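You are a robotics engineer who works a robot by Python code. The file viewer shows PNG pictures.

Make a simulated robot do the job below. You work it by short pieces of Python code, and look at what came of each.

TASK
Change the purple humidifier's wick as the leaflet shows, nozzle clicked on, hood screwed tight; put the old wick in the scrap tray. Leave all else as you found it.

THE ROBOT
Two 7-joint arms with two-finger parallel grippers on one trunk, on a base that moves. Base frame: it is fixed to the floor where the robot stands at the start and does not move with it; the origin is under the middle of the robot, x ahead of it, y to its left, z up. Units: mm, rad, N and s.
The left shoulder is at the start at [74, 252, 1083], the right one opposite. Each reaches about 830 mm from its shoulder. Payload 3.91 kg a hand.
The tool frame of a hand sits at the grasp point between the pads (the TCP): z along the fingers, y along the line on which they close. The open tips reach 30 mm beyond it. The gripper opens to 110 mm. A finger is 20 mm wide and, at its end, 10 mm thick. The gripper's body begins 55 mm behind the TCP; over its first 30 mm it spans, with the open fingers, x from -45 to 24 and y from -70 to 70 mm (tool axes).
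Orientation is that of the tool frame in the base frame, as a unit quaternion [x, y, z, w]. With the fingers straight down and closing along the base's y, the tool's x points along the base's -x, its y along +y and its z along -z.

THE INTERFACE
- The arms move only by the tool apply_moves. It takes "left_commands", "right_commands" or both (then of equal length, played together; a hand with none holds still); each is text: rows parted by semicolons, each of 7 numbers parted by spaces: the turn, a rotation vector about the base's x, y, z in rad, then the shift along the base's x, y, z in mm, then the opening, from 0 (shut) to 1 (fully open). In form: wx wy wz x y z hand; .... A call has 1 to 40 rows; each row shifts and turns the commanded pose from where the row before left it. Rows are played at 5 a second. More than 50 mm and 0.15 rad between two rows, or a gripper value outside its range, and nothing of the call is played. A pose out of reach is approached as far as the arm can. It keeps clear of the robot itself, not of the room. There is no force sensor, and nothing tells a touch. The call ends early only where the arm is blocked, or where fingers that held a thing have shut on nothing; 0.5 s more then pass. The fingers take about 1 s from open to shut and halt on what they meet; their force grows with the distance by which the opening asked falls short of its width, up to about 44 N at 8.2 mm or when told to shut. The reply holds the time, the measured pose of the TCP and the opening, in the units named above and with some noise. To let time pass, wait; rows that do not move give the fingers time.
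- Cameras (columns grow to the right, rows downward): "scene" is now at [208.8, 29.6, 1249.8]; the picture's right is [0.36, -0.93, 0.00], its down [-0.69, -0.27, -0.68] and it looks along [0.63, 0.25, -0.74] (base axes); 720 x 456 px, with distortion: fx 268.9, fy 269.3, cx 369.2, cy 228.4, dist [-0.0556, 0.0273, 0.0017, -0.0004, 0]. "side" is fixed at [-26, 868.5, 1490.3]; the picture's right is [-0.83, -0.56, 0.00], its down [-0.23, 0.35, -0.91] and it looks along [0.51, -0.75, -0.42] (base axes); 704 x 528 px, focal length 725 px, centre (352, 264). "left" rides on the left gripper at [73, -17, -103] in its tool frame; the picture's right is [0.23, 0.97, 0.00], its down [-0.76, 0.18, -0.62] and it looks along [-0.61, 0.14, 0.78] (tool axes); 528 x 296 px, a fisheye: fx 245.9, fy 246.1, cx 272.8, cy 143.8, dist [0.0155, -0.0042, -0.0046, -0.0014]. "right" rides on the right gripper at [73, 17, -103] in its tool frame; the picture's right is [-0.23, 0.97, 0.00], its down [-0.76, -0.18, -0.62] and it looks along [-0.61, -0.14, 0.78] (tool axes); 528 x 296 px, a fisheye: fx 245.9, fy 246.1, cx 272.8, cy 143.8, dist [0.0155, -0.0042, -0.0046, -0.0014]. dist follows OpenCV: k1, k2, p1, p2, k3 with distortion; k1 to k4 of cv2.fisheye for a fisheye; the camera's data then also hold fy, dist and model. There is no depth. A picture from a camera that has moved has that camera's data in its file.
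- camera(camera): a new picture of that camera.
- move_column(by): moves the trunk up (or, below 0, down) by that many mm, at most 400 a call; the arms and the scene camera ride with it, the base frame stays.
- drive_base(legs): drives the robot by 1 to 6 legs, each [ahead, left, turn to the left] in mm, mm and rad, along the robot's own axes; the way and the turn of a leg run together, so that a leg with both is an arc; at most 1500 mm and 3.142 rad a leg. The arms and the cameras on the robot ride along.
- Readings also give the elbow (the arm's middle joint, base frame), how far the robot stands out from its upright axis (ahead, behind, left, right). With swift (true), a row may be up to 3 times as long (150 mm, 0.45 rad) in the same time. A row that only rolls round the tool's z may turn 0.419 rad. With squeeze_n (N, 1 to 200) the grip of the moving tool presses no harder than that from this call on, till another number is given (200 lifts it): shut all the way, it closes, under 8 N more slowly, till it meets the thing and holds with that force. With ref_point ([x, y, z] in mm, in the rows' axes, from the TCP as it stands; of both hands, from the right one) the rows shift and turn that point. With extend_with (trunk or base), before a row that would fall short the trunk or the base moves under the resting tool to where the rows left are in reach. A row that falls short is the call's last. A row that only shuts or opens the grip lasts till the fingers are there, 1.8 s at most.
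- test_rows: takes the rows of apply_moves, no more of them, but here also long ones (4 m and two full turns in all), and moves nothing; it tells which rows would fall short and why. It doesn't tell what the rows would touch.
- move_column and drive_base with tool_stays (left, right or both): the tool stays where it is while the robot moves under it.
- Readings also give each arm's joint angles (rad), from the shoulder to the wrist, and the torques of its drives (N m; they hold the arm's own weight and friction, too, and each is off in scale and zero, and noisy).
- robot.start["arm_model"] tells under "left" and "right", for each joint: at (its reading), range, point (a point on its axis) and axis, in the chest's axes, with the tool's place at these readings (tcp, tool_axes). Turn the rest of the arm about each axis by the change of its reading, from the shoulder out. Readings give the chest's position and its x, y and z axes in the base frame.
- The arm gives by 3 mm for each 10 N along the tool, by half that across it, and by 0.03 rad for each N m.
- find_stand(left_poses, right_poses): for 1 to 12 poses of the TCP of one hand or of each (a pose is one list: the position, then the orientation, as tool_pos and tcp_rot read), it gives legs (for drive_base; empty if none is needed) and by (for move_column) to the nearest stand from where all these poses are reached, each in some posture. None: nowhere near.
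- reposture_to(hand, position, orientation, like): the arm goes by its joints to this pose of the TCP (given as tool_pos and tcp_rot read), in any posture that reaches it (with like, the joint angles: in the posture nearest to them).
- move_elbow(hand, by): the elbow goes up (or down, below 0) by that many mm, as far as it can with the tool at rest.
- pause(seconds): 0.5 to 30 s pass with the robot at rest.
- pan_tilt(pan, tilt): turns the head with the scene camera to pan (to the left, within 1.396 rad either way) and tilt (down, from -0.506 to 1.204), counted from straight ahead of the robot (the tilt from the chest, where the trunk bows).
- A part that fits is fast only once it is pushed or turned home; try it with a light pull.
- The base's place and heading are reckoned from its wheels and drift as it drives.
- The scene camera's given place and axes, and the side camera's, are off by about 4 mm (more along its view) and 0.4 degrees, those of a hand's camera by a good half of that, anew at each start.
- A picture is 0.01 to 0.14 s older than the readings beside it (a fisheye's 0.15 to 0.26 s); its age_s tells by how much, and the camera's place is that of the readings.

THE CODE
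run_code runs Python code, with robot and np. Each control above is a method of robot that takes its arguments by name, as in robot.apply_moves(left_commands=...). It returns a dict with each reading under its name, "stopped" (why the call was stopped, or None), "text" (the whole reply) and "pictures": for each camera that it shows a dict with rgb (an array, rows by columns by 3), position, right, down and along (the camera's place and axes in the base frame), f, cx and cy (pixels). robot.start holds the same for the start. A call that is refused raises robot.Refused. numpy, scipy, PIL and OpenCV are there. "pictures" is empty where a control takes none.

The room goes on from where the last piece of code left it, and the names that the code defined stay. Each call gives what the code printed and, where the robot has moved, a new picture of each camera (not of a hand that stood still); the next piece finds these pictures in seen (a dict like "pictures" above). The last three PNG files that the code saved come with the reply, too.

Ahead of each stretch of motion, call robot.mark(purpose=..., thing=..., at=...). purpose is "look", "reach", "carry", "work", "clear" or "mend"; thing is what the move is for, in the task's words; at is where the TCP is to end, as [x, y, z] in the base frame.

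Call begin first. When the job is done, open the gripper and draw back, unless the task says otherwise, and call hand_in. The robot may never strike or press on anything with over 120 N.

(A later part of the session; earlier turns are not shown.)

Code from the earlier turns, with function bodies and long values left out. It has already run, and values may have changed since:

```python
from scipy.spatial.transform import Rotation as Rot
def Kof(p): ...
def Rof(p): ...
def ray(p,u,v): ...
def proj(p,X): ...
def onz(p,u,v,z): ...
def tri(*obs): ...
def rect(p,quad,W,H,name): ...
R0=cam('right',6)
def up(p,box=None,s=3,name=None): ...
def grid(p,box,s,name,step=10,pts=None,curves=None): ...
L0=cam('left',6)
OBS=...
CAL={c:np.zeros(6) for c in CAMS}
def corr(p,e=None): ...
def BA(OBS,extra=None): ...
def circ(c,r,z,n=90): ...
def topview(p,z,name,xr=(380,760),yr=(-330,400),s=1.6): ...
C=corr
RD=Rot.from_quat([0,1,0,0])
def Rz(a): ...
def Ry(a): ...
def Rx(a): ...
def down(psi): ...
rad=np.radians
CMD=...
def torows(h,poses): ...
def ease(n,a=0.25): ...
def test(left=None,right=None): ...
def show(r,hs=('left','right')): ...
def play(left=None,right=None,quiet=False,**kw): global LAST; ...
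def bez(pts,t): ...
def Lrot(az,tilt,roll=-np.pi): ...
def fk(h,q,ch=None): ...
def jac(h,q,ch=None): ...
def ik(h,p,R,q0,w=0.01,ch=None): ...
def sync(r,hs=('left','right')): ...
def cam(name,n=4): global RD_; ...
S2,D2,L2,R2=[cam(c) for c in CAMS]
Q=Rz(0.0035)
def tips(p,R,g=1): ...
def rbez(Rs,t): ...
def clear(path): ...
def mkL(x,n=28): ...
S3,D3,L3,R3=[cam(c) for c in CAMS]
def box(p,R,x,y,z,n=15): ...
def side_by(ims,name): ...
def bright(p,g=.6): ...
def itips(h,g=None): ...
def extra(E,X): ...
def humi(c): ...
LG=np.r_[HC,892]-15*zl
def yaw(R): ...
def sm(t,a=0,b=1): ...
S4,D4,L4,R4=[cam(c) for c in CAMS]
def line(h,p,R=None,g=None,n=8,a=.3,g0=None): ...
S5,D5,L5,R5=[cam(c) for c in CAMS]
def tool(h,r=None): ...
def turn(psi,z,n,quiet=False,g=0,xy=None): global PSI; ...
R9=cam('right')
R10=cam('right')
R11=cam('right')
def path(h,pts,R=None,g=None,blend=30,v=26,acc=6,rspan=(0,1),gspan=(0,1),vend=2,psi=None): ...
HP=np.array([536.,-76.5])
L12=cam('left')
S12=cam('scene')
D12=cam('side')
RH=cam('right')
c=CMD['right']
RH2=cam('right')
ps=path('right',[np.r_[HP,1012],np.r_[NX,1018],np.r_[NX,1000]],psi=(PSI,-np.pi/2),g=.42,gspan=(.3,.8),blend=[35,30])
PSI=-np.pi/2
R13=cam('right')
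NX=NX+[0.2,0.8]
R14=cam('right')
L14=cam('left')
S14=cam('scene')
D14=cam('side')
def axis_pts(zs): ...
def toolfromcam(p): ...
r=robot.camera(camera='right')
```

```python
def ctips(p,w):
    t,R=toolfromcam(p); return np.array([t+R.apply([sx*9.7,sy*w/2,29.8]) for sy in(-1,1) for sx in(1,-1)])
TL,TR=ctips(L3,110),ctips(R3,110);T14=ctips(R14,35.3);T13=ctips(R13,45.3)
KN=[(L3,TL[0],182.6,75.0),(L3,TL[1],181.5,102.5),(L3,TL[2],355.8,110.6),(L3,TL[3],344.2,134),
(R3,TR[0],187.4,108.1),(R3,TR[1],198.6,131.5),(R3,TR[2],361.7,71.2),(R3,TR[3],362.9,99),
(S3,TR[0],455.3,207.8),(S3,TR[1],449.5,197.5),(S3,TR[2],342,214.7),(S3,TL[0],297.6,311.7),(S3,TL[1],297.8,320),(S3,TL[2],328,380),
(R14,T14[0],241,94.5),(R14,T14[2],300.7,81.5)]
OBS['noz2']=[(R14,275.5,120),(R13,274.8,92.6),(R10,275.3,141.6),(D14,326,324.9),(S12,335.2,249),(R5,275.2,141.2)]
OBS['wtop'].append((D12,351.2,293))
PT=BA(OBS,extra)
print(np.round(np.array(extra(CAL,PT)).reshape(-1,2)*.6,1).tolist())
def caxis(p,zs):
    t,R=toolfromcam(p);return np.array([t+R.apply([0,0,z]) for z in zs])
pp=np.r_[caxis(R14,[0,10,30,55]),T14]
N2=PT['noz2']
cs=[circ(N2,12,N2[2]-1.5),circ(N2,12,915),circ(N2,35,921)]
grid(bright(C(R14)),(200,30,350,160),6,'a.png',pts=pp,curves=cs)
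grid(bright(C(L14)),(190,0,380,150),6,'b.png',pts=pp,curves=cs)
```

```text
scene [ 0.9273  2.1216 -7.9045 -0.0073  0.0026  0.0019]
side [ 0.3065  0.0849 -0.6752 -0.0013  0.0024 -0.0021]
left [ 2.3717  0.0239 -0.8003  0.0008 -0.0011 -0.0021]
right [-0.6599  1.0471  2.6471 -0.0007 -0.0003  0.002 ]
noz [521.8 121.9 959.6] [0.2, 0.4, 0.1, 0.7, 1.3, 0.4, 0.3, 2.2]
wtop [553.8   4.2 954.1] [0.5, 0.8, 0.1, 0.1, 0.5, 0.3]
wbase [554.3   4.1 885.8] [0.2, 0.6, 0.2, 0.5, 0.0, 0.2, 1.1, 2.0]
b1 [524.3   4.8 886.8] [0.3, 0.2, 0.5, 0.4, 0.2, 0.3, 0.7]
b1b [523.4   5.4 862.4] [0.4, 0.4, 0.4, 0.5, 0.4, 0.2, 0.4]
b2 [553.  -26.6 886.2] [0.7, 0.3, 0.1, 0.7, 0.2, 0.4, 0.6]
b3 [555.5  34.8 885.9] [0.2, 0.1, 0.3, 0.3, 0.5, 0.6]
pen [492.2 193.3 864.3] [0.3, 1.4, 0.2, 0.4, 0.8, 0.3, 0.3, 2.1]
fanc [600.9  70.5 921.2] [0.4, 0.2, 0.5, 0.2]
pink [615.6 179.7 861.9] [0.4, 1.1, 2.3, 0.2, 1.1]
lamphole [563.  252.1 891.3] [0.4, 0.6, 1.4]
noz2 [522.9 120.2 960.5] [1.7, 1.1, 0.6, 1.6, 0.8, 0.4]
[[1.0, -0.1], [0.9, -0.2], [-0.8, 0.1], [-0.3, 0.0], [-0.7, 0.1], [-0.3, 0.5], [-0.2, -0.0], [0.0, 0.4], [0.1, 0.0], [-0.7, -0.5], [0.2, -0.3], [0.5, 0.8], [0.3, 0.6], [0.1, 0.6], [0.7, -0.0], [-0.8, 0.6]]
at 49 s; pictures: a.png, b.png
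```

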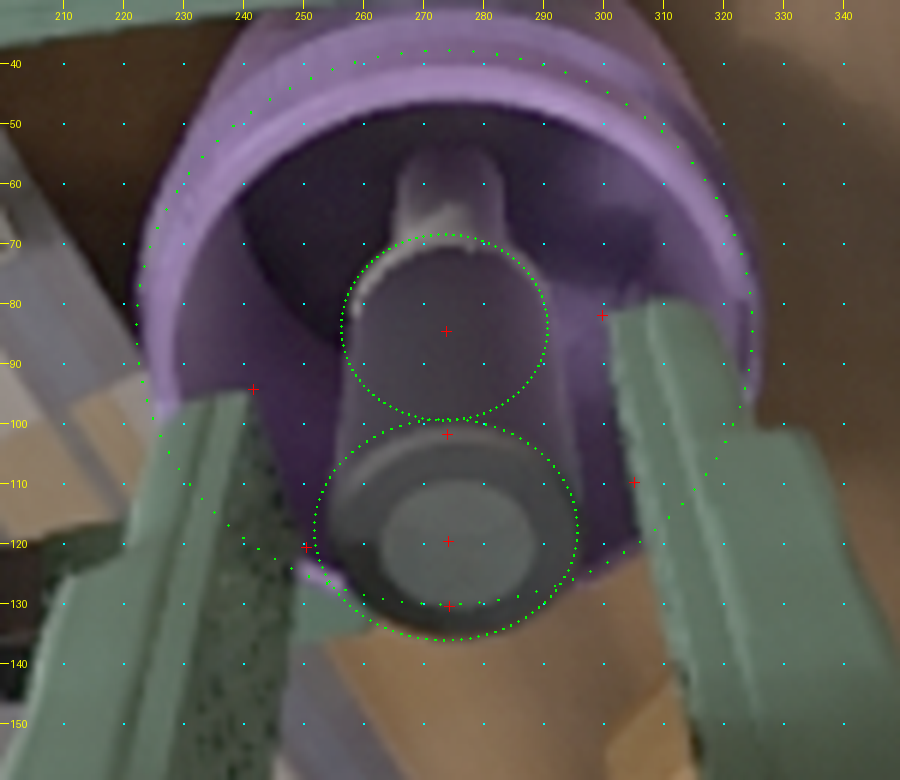

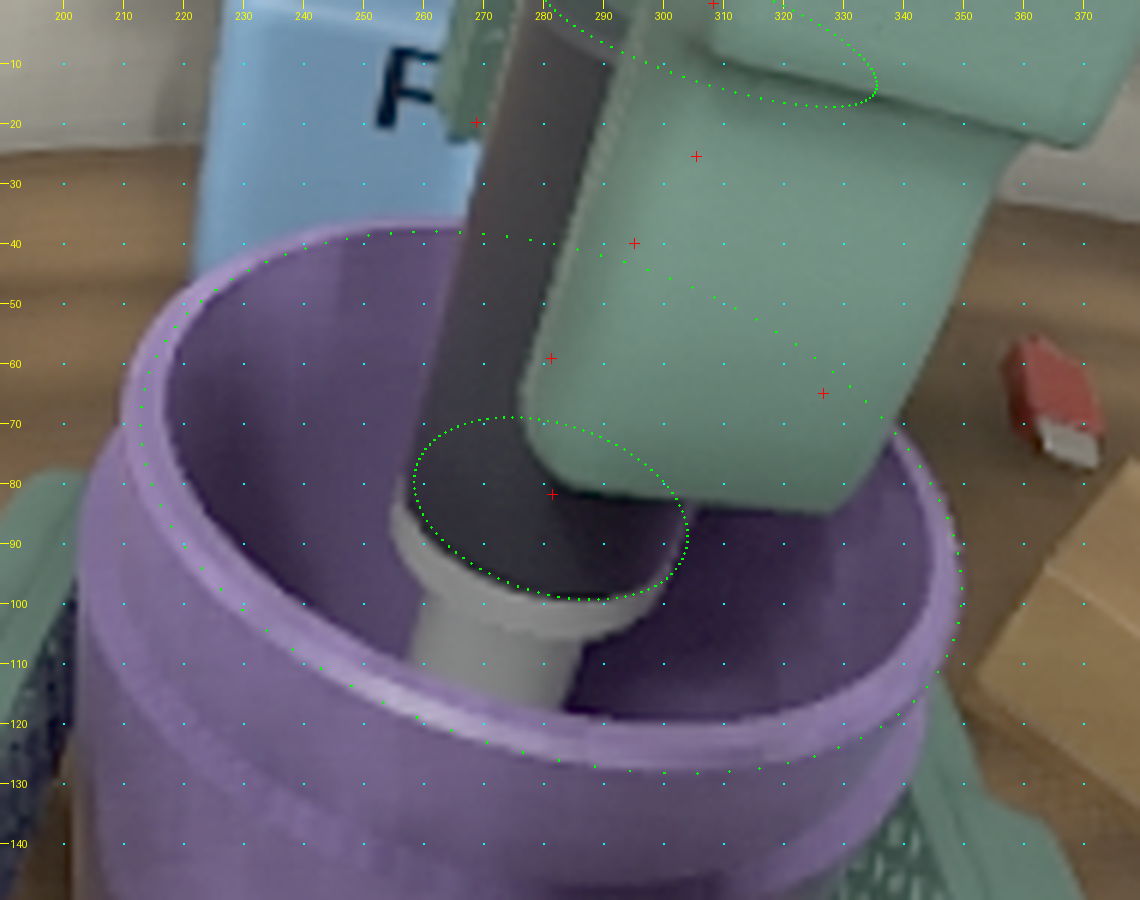

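```python
NX=NX+[0.6,0]
Rr=CMD['right']['R']
r=play(right=[(np.r_[NX,969],Rr,.27),(np.r_[NX,969],Rr,0)])
R15=cam('right');L15=cam('left');NOZ=dict(cmd=dict(CMD['right']),read=tool('right'),true=toolfromcam(R15),tq=np.array(r['right_joint torques']));print(NOZ['true'][0])
robot.mark(purpose='work',thing='nozzle',at=[523,121,1025])
r=play(right=[(np.r_[NX,969+d],Rr,0) for d in(1.5,3.5,5.5,7.5,9.5,12)])
R16=cam('right');L16=cam('left')
side_by([grid(bright(C(p)),(190,0,380,150),4,None) for p in(L15,L16)],'a.png')
side_by([grid(bright(C(p)),(200,30,350,160),5,None) for p in(R15,R16)],'b.png')
```

```text
t 50.2 stopped None
  left [506.5, 124.4, 896.4] err [-0.4  0.3  2.3] [-0.002 -0.002 -0.   ] open 74.7 
    q [1.339, 0.518, -1.253, 2.18, -0.22, -1.162, -1.979] tq [15.11, 0.1, 3.99, 3.1, -0.29, 0.11, -0.06]
  right [520.7, 122.1, 969.6] err [-3.3 -0.3  0.6] [-0.004  0.004 -0.003] open 22.7 
    q [2.407, 0.101, -1.766, 1.328, -1.241, 1.492, -0.185] tq [20.37, 1.73, 9.12, -1.67, -0.62, -0.04, -0.24]
[523.18698845 120.58123378 970.67893034]
t 51.7 stopped None
  left [506.8, 124.2, 896.4] err [-0.1  0.1  2.3] [-0.002 -0.002 -0.   ] open 74.7 
    q [1.337, 0.518, -1.255, 2.18, -0.22, -1.162, -1.979] tq [14.58, 0.82, 3.99, 3.36, -0.26, 0.03, -0.04]
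  right [522.7, 121.3, 983.1] err [-1.3 -1.1  2.1] [-0.003 -0.    -0.003] open 22.7 
    q [2.424, 0.105, -1.752, 1.325, -1.232, 1.511, -0.188] tq [20.56, 1.21, 8.85, -1.25, -0.14, 0.09, -0.15]
at 52 s; pictures: scene, right, side, a.png, b.png
```

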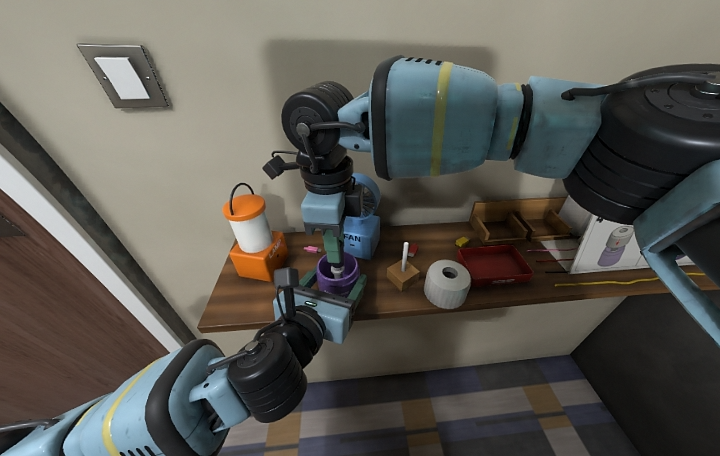

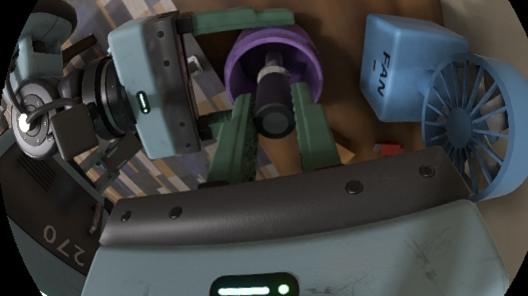

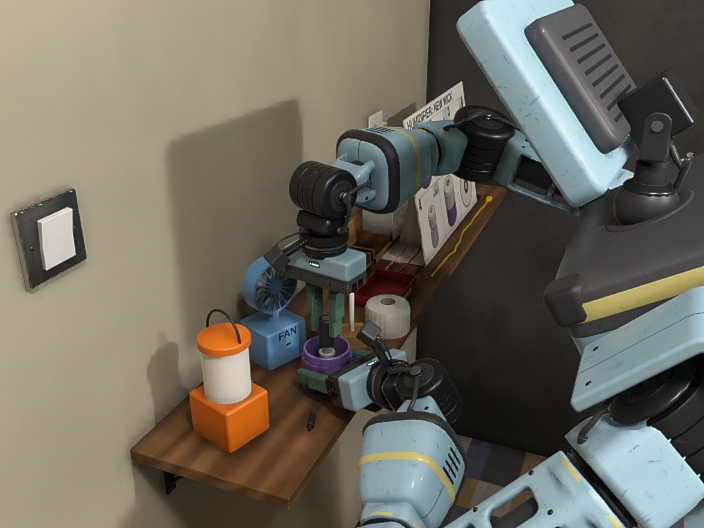

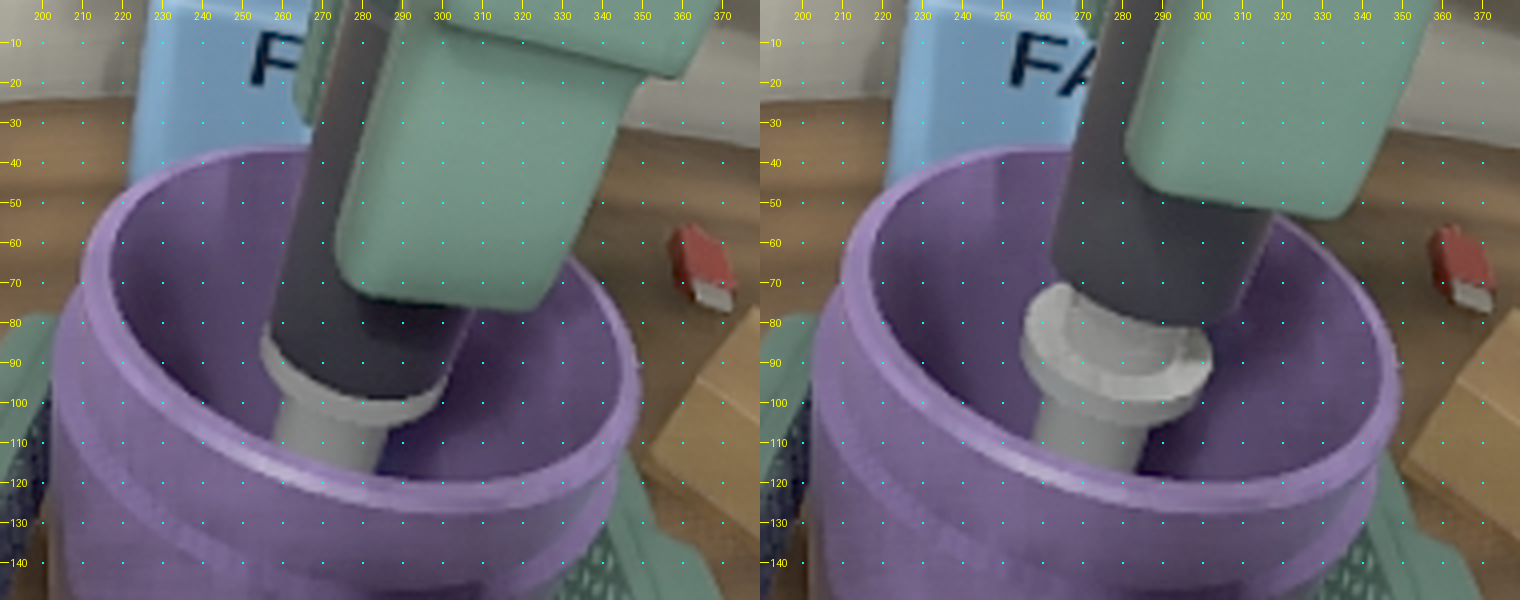

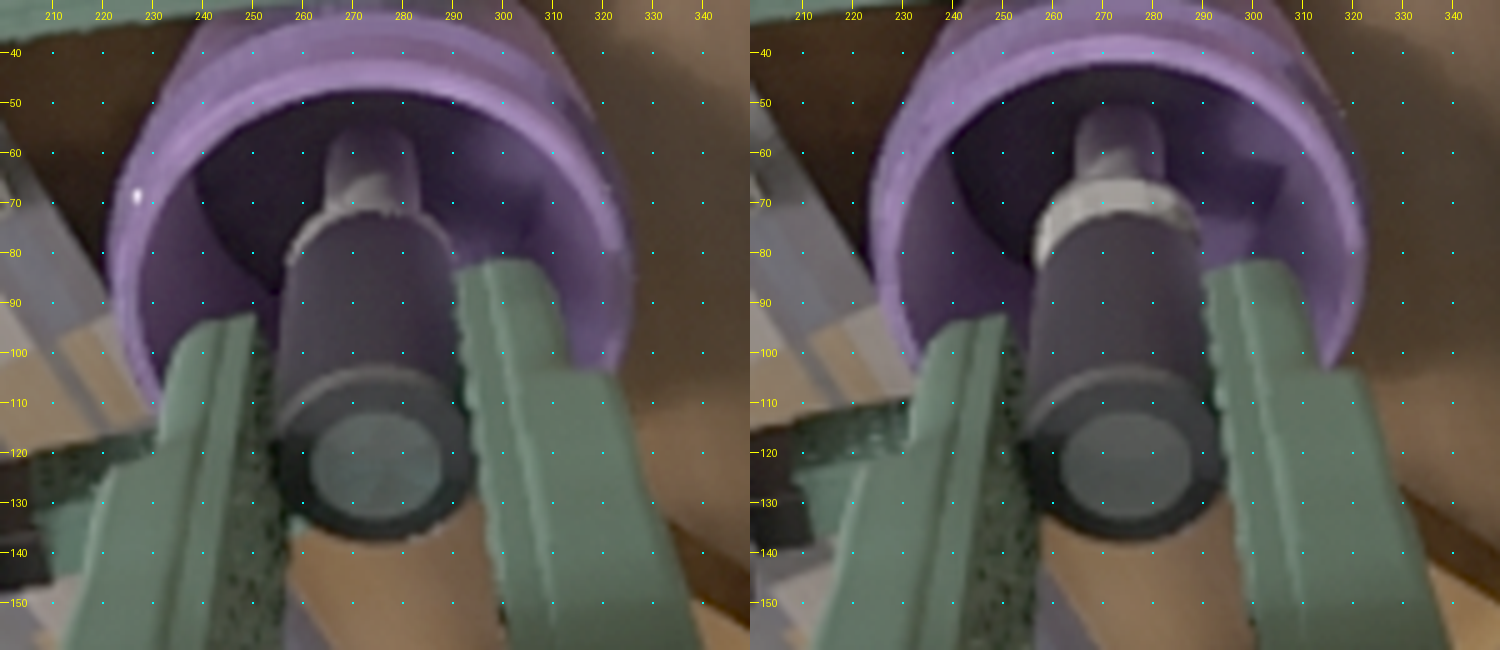

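```python
NP=np.array([622.,-66.])
robot.mark(purpose='carry',thing='nozzle',at=[622,-66,918])
r=play(right=line('right',np.r_[NX+[-.5,.3],1027],n=7),quiet=True)
L17=cam('left');D17=cam('side')
side_by([grid(bright(C(L17)),(190,0,380,150),5,None),grid(C(D17),(295,270,365,375),7,None)],'a.png')
ps=path('right',[np.r_[NP,1027],np.r_[NP,920]],blend=45);print(len(ps),test(right=ps))
```

```text
17 every row is in reach
at 53 s; pictures: scene, right, side, a.png
```

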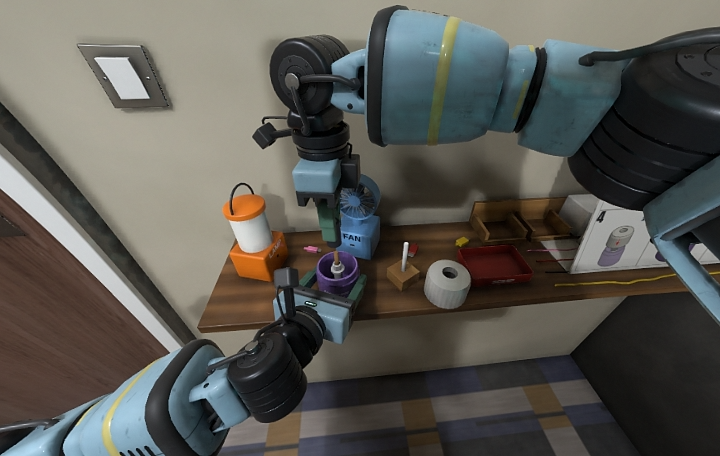

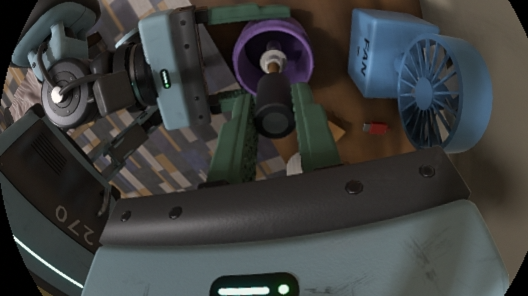

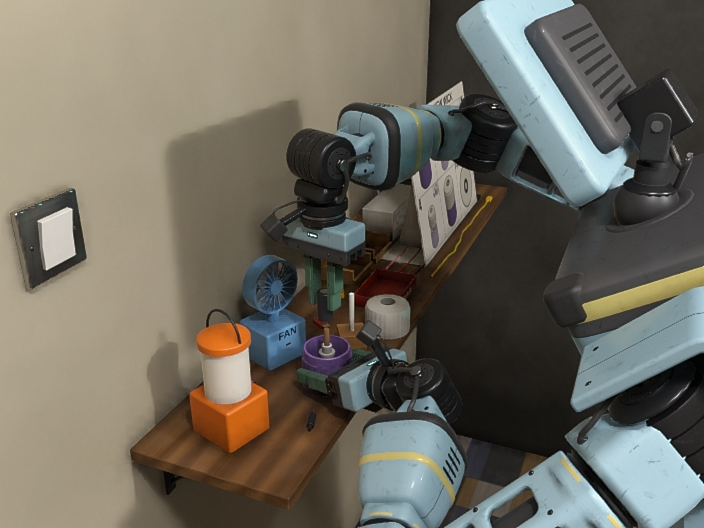

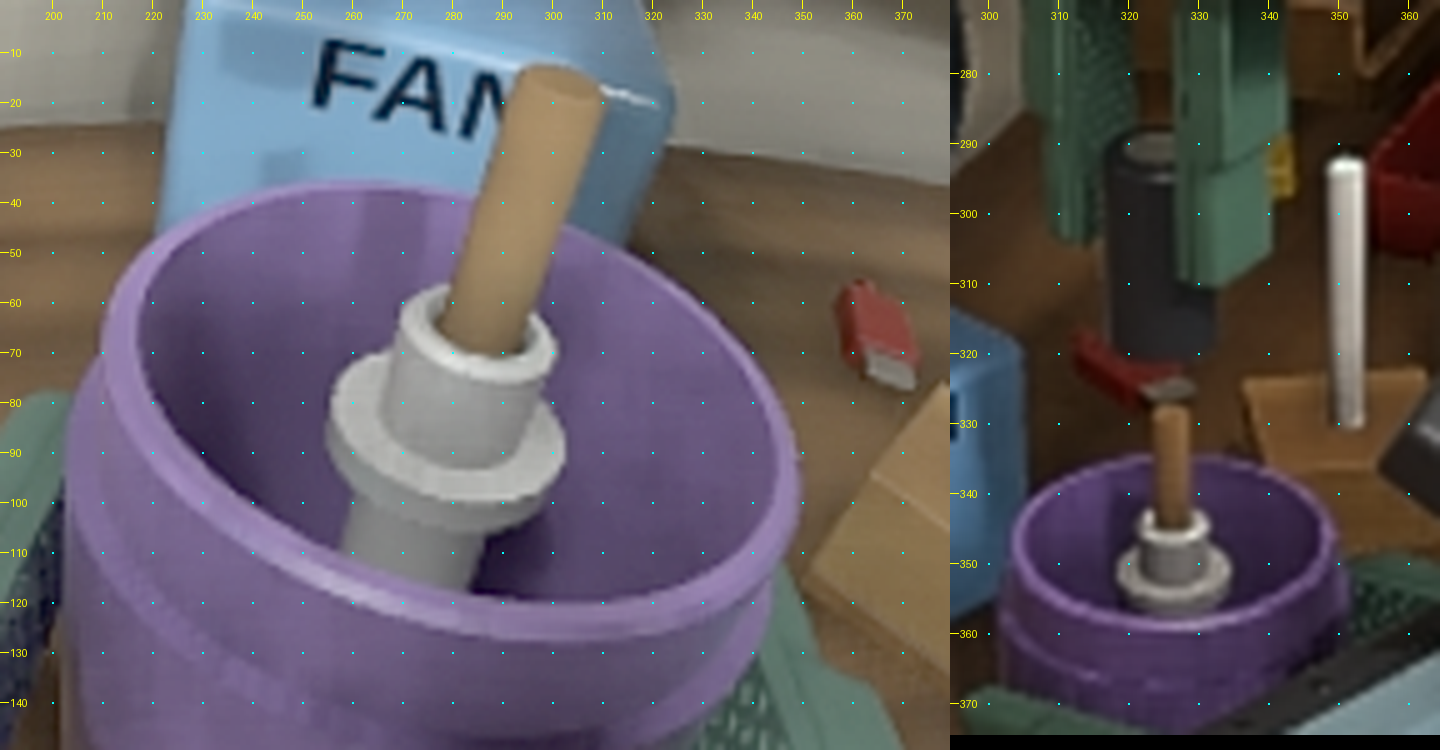

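```python
r=play(right=ps)
R18=cam('right');print(toolfromcam(R18)[0])
def force(h,r,tq0):
    J=jac(h,np.array(r[h+'_joint angles'])); d=np.array(r[h+'_joint torques'])-tq0
    w=np.array([1,1,1,1,3,3,3.]); return np.linalg.lstsq(J[:3].T*w[:,None],d*w,rcond=None)[0].round(1)
tq0=np.array(r['right_joint torques'])
print('tube top',tri((C(L17),285,66),(C(D17),326.3,344.5)),'wick top',tri((C(L17),301.2,16.3),(C(D17),326,328.6)),'flange',tri((C(L17),278.8,84.3),(C(D17),326.3,351.3)))
```

```text
t 57.2 stopped None
  left [506.3, 124.4, 896.4] err [-0.6  0.3  2.3] [-0.002 -0.002 -0.   ] open 74.7 
    q [1.337, 0.52, -1.255, 2.182, -0.222, -1.162, -1.977] tq [15.22, 0.28, 3.94, 2.99, -0.26, 0.16, -0.07]
  right [618.1, -67.0, 920.1] err [-3.9 -1.   0.1] [-0.004  0.001 -0.003] open 22.7 
    q [2.327, 0.534, -1.836, 1.415, -1.361, 1.456, -0.525] tq [21.45, -0.64, 9.85, -0.38, -0.15, 0.14, -0.21]
[620.52492653 -69.45668096 919.10789513]
tube top (array([517.9, 123.2, 929.8]), [0.2, 0.2]) wick top (array([518.8, 122.4, 955.4]), [0.9, 0.9]) flange (array([518. , 123.3, 918.3]), [0.0, 0.0])
at 57 s; pictures: scene, right, side
```

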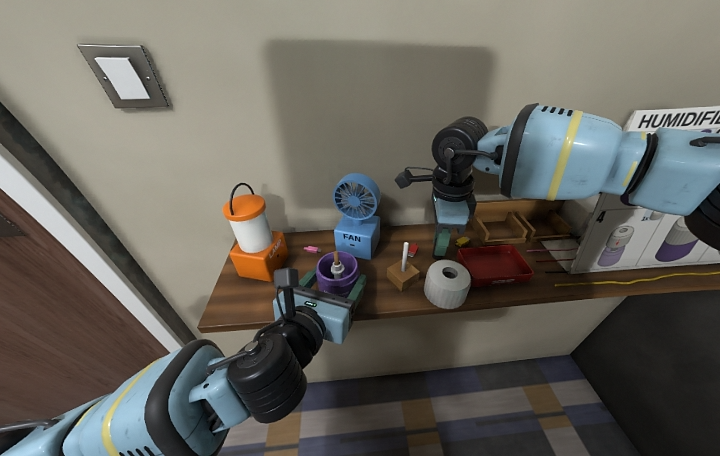

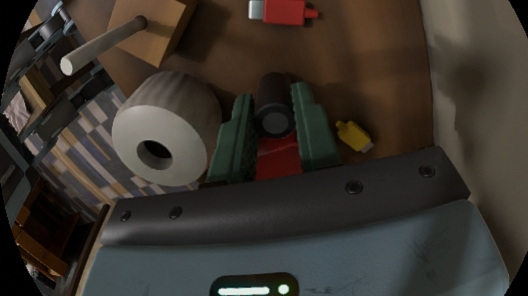

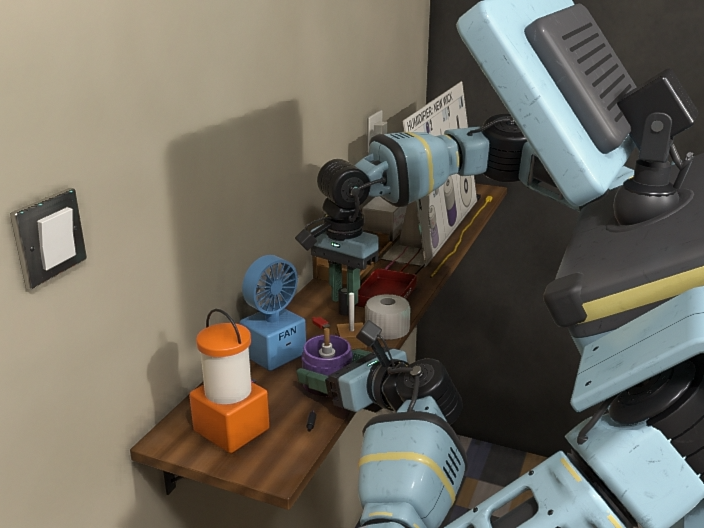

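```python
for z in(917,914.5,912.5,910.5):
    r=play(right=[(np.r_[NP,z],Rr,0)],quiet=True); F=force('right',r,tq0)
    print(z,r['right_tool_pos'],toolfromcam(cam('right',1))[0].round(1),F,r['right_joint torques'])
    if F[2]<-2.5: break
```

```text
917 [621.2, -66.7, 916.1] [621.1 -68.4 917.2] [ 0.8  0.9 -1.2] [21.12, -1.31, 9.52, -0.23, -0.28, -0.03, -0.17]
914.5 [619.7, -65.8, 914.9] [620.7 -66.7 914.9] [ 0.9  0.4 -1.5] [21.01, -0.4, 9.34, 0.07, -0.28, -0.08, -0.1]
912.5 [620.0, -65.5, 912.8] [621.8 -67.4 912. ] [ 0.5  0.3 -0.8] [21.29, -0.6, 9.5, 0.04, -0.25, 0.0, -0.11]
910.5 [619.2, -66.1, 911.8] [619.9 -67.7 911.9] [ 0.1  0.2 -3.1] [19.82, -0.62, 9.03, -0.11, -0.13, 0.07, -0.19]
at 60 s; pictures: scene, right, side
```

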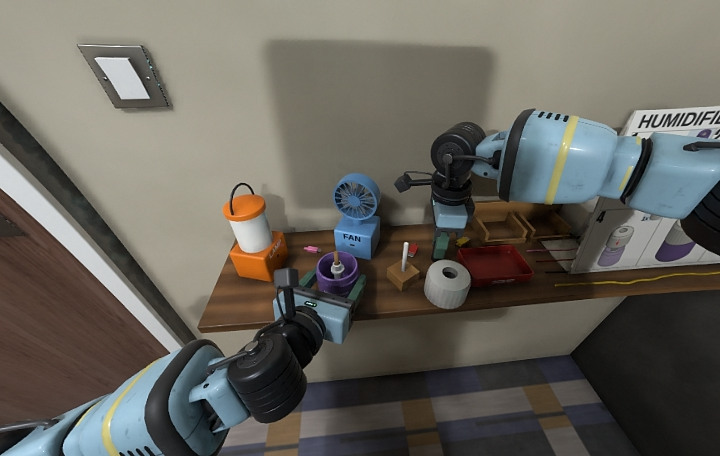

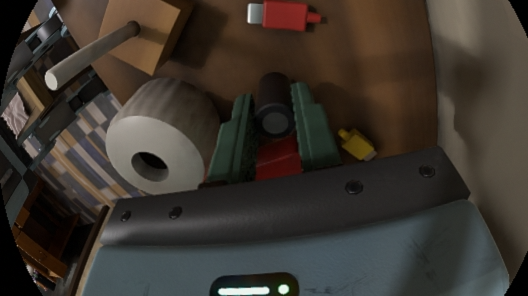

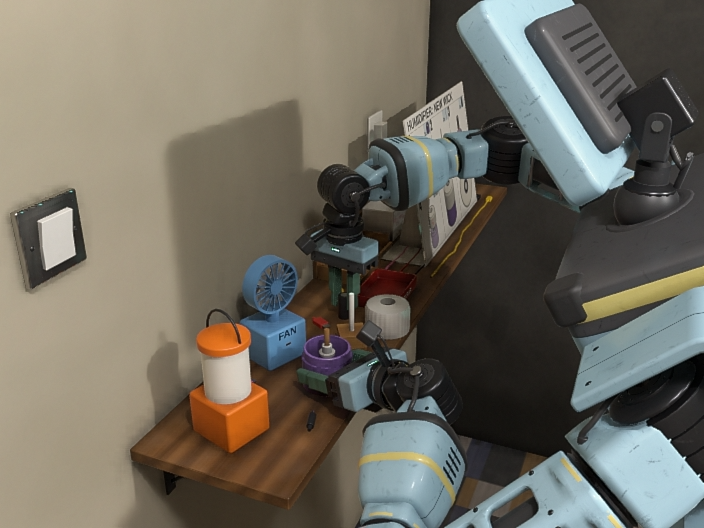

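```python
R19=cam('right')
r=play(right=[(np.r_[NP,911.3],Rr,.33)],quiet=True)
R20=cam('right')
robot.mark(purpose='reach',thing='old wick',at=[523,121,966])
WX=np.array([523.7,122.4])
ps=path('right',[np.r_[NP,1008],np.r_[WX,1012],np.r_[WX,992]],g=.22,gspan=(.3,.8),blend=[45,25]);print(len(ps))
r=play(right=ps)
R21=cam('right');L21=cam('left')
side_by([grid(bright(C(p)),(220,30,330,160),4,None,pts=caxis(p,[10,38,64])) for p in(R19,R20,R21)],'a.png')
grid(bright(C(L21)),(190,0,500,150),4,'b.png')
```

```text
17
t 64.3 stopped None
  left [506.4, 124.3, 896.4] err [-0.5  0.2  2.3] [-0.002 -0.002 -0.   ] open 74.7 
    q [1.337, 0.518, -1.255, 2.18, -0.222, -1.162, -1.977] tq [15.12, 0.49, 4.0, 2.91, -0.26, 0.13, -0.05]
  right [522.8, 121.2, 992.4] err [-0.9 -1.2  0.4] [-0.003 -0.003 -0.003] open 25.1 
    q [2.433, 0.101, -1.735, 1.312, -1.23, 1.536, -0.192] tq [20.18, 2.56, 9.0, -0.68, -0.17, -0.03, -0.16]
at 64 s; pictures: scene, right, side, a.png, b.png
```

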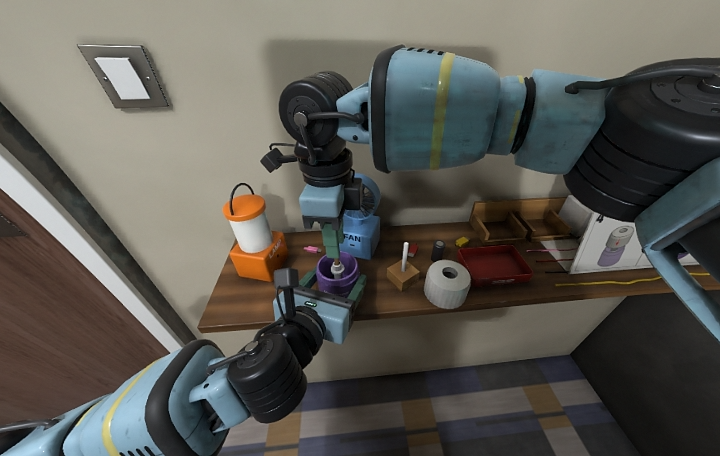

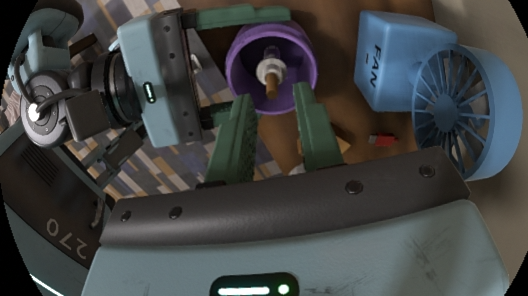

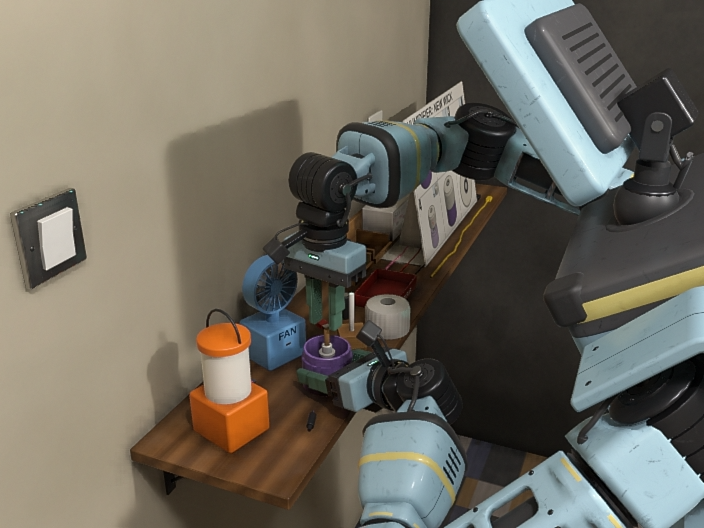

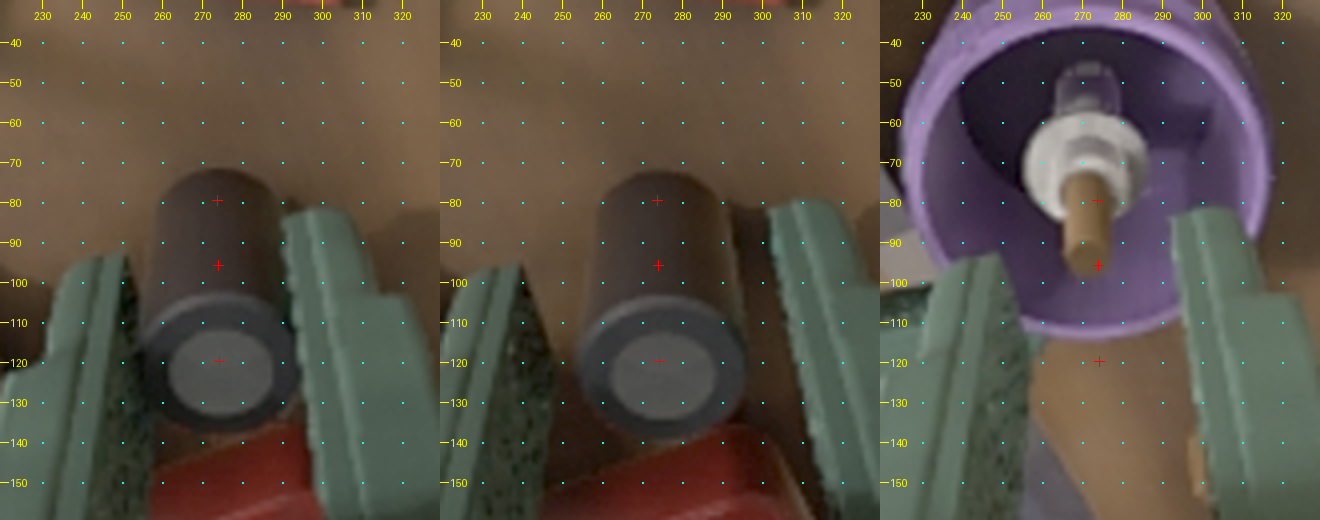

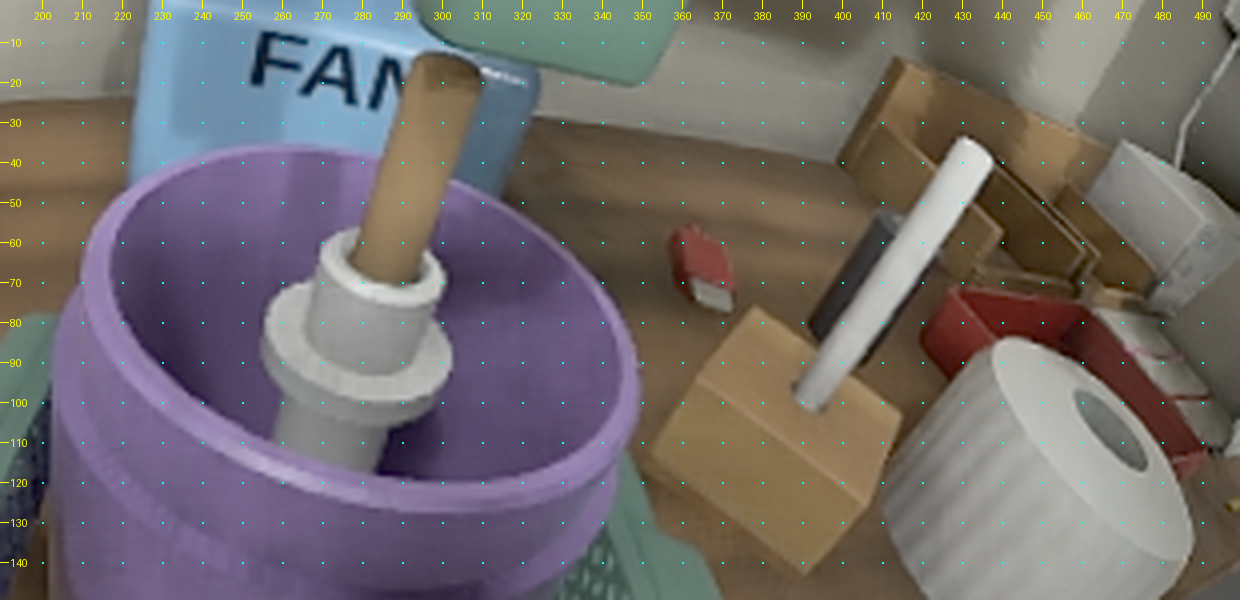

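```python
print('wick top',tri((C(L21),301.2,16.3),(C(R21),271.3,93.5)),'flange',tri((C(L17),278.8,84.3),(C(R21),270.7,71.7)),toolfromcam(R21)[0])
WX=WX+[-1.3,0.5]
ps=line('right',np.r_[WX,967],g=.16,n=6)+[(np.r_[WX,967],Rr,0)]
r=play(right=ps,squeeze_n=14)
R22=cam('right');L22=cam('left');OLD=dict(cmd=dict(CMD['right']),read=tool('right'),true=toolfromcam(R22));print(OLD['true'][0])
side_by([grid(bright(C(R22)),(220,30,330,160),6,None,pts=caxis(R22,[13,39,52])),grid(bright(C(L22)),(220,0,350,130),6,None)],'a.png')
```

```text
wick top (array([522.8, 121.4, 952.9]), [0.0, 0.0]) flange (array([522.4, 121.4, 914.9]), [0.3, 0.3]) [524.01078224 120.01057927 992.13864349]
t 66.7 stopped None
  left [506.3, 124.4, 896.4] err [-0.6  0.3  2.3] [-0.002 -0.002 -0.   ] open 74.7 
    q [1.337, 0.518, -1.255, 2.18, -0.222, -1.162, -1.977] tq [14.93, 0.22, 4.13, 2.98, -0.26, 0.11, -0.06]
  right [520.4, 122.1, 967.4] err [-2.  -0.8  0.4] [ 0.    -0.003  0.001] open 6.9 
    q [2.396, 0.11, -1.754, 1.346, -1.264, 1.492, -0.175] tq [20.92, 2.13, 9.2, -0.56, -0.23, 0.04, -0.17]
[520.70898788 120.17238111 967.89181548]
at 67 s; pictures: scene, right, side, a.png
```

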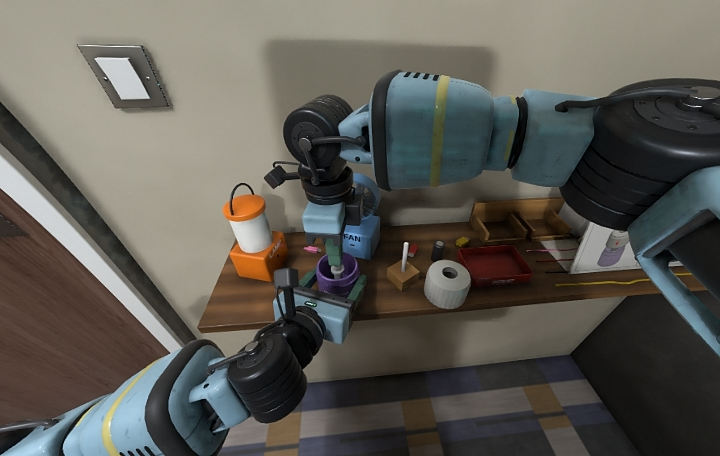

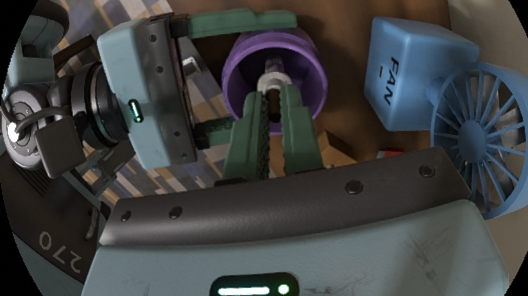

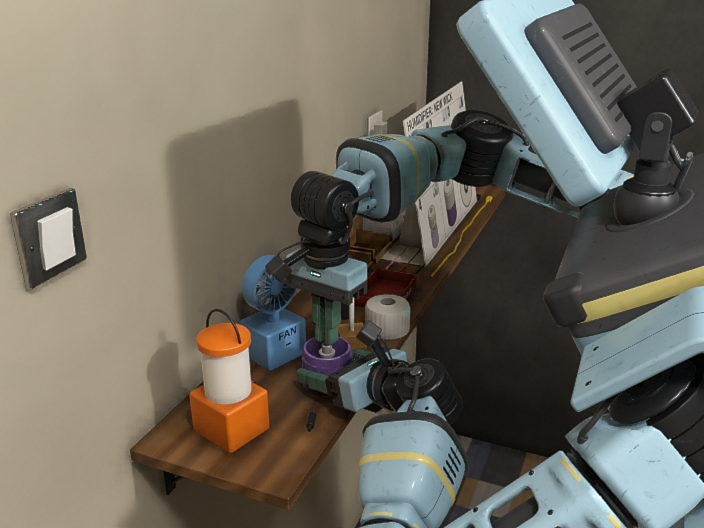

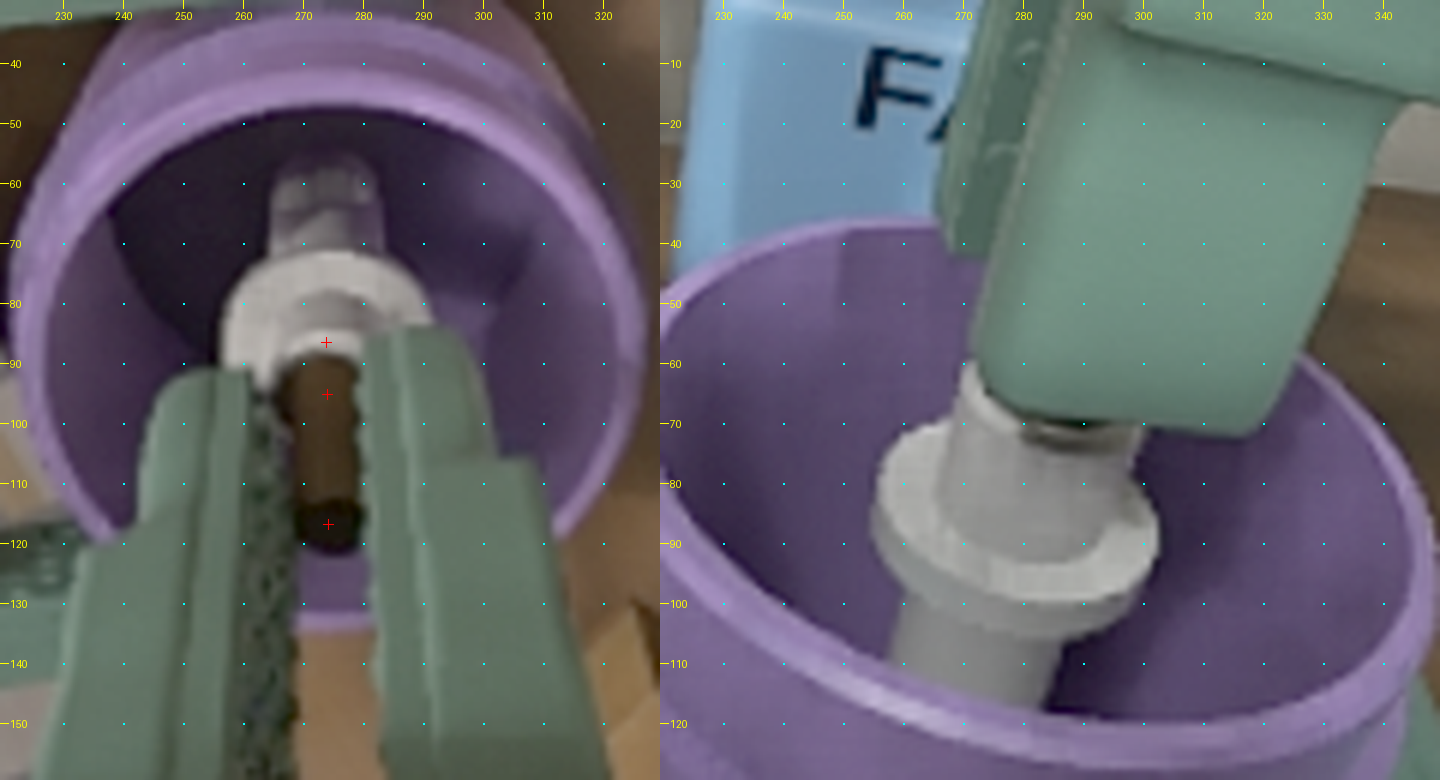

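```python
robot.mark(purpose='carry',thing='old wick',at=[590,-130,930])
r=play(right=line('right',np.r_[WX+[.3,0],1043],n=11))
R23=cam('right');L23=cam('left');D23=cam('side');S23=cam('scene');print(toolfromcam(R23)[0])
side_by([grid(bright(C(R23)),(240,20,310,130),8,None,pts=caxis(R23,[13,100,115])),grid(bright(C(L23)),(240,0,340,110),8,None)],'a.png')
```

```text
t 69.2 stopped None
  left [506.4, 124.6, 896.4] err [-0.5  0.5  2.3] [-0.002 -0.002 -0.   ] open 74.7 
    q [1.337, 0.518, -1.253, 2.182, -0.222, -1.164, -1.979] tq [15.04, 0.46, 3.84, 3.23, -0.25, 0.32, -0.05]
  right [522.0, 123.4, 1043.7] err [-0.7  0.5  0.7] [ 0.    -0.003  0.001] open 6.9 
    q [2.508, 0.084, -1.696, 1.246, -1.171, 1.614, -0.229] tq [20.14, 2.61, 9.14, -1.37, -0.14, 0.08, -0.16]
[ 521.10057531  120.85984468 1043.26032474]
at 69 s; pictures: scene, right, side, a.png
```

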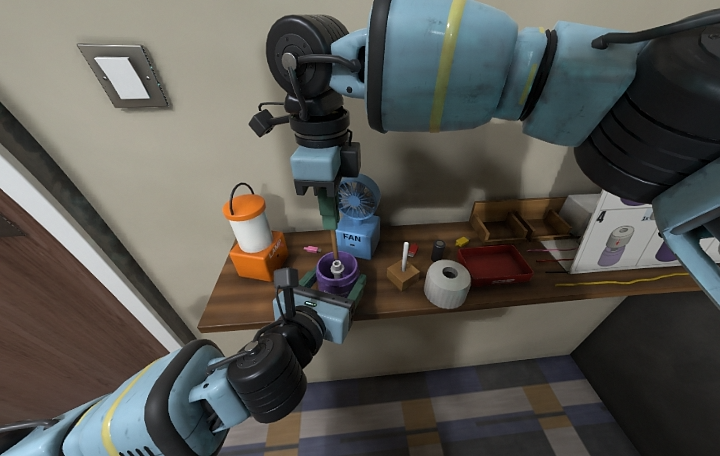

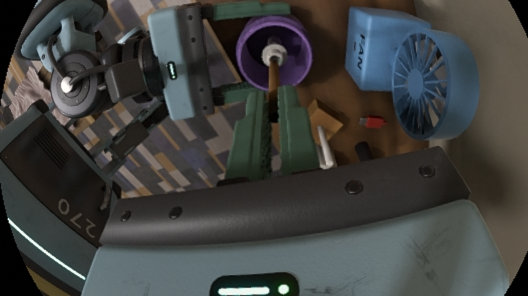

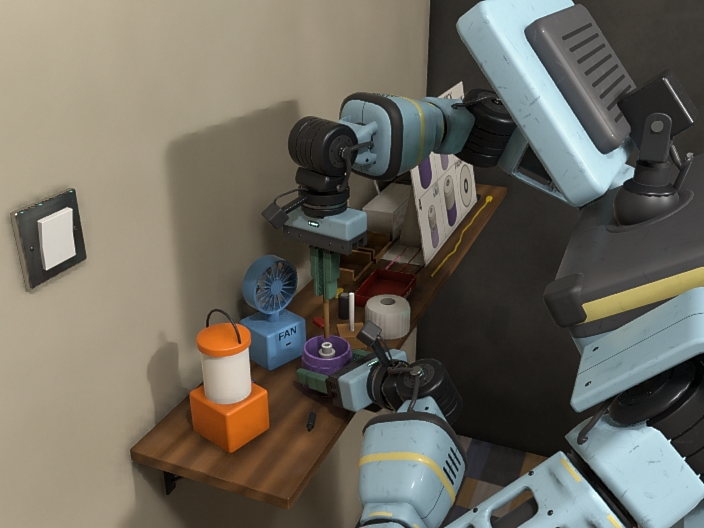

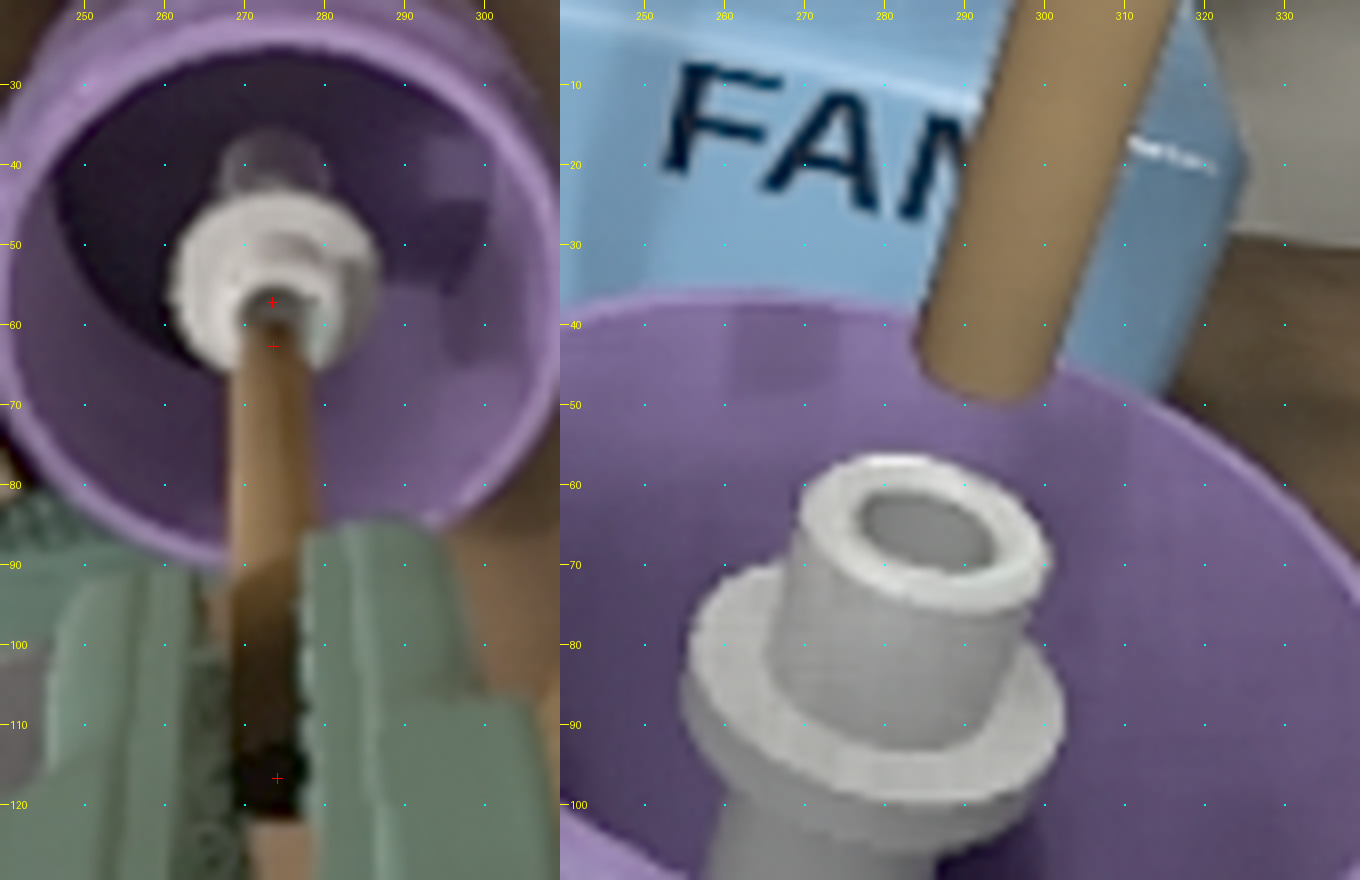

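```python
def tilted(psi,t): return Rz(psi)*Ry(-t)*RD
RT=tilted(rad(-45),rad(52)); tipT=np.array([631,-208,869.]); PTr=tipT-102*RT.apply([0,0,1])+[1.5,1.5,0];print(PTr)
ps=path('right',[[530,85,1072],[PTr[0],PTr[1],1040],PTr],R=RT,blend=[40,70],rspan=(0.05,.85))
for p,R,g in ps: print(p.round(),(p+R.apply([0,0,102])).round(),(p+R.apply([85,20,-110])).round())
print(test(right=ps))
```

```text
[ 575.66480975 -149.66480975  931.79747048]
[ 524.  119. 1046.] [524. 119. 944.] [ 544.  204. 1156.]
[ 525.  110. 1053.] [525. 110. 951.] [ 545.  195. 1163.]
[ 528.   95. 1060.] [529.  93. 958.] [ 545.  183. 1168.]
[ 532.   75. 1066.] [535.  68. 965.] [ 544.  168. 1171.]
[ 537.   51. 1067.] [543.  37. 966.] [ 540.  151. 1165.]
[ 541.   26. 1064.] [552.   6. 965.] [ 535.  134. 1154.]
[ 546.    2. 1061.] [562. -25. 964.] [ 529.  116. 1141.]
[ 551.  -22. 1057.] [572. -56. 964.] [ 522.   97. 1127.]
[ 555.  -46. 1054.] [583. -87. 965.] [ 516.   76. 1112.]
[ 560.  -70. 1051.] [ 594. -116.  967.] [ 509.   53. 1096.]
[ 565.  -94. 1047.] [ 605. -144.  968.] [ 504.   28. 1080.]
[ 569. -117. 1038.] [ 616. -170.  965.] [ 499.    3. 1059.]
[ 573. -135. 1022.] [ 624. -190.  953.] [ 496.  -18. 1034.]
[ 575. -145. 1002.] [ 630. -202.  937.] [ 493.  -31. 1006.]
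[ 576. -149.  982.] [ 632. -206.  919.] [491. -37. 983.]
[ 576. -150.  966.] [ 632. -206.  903.] [492. -37. 966.]
[ 576. -150.  952.] [ 632. -206.  889.] [492. -37. 953.]
[ 576. -150.  942.] [ 632. -206.  879.] [492. -37. 943.]
[ 576. -150.  935.] [ 632. -206.  873.] [492. -37. 936.]
[ 576. -150.  932.] [ 632. -206.  869.] [492. -37. 933.]
every row is in reach
at 69 s; pictures: scene, side
```

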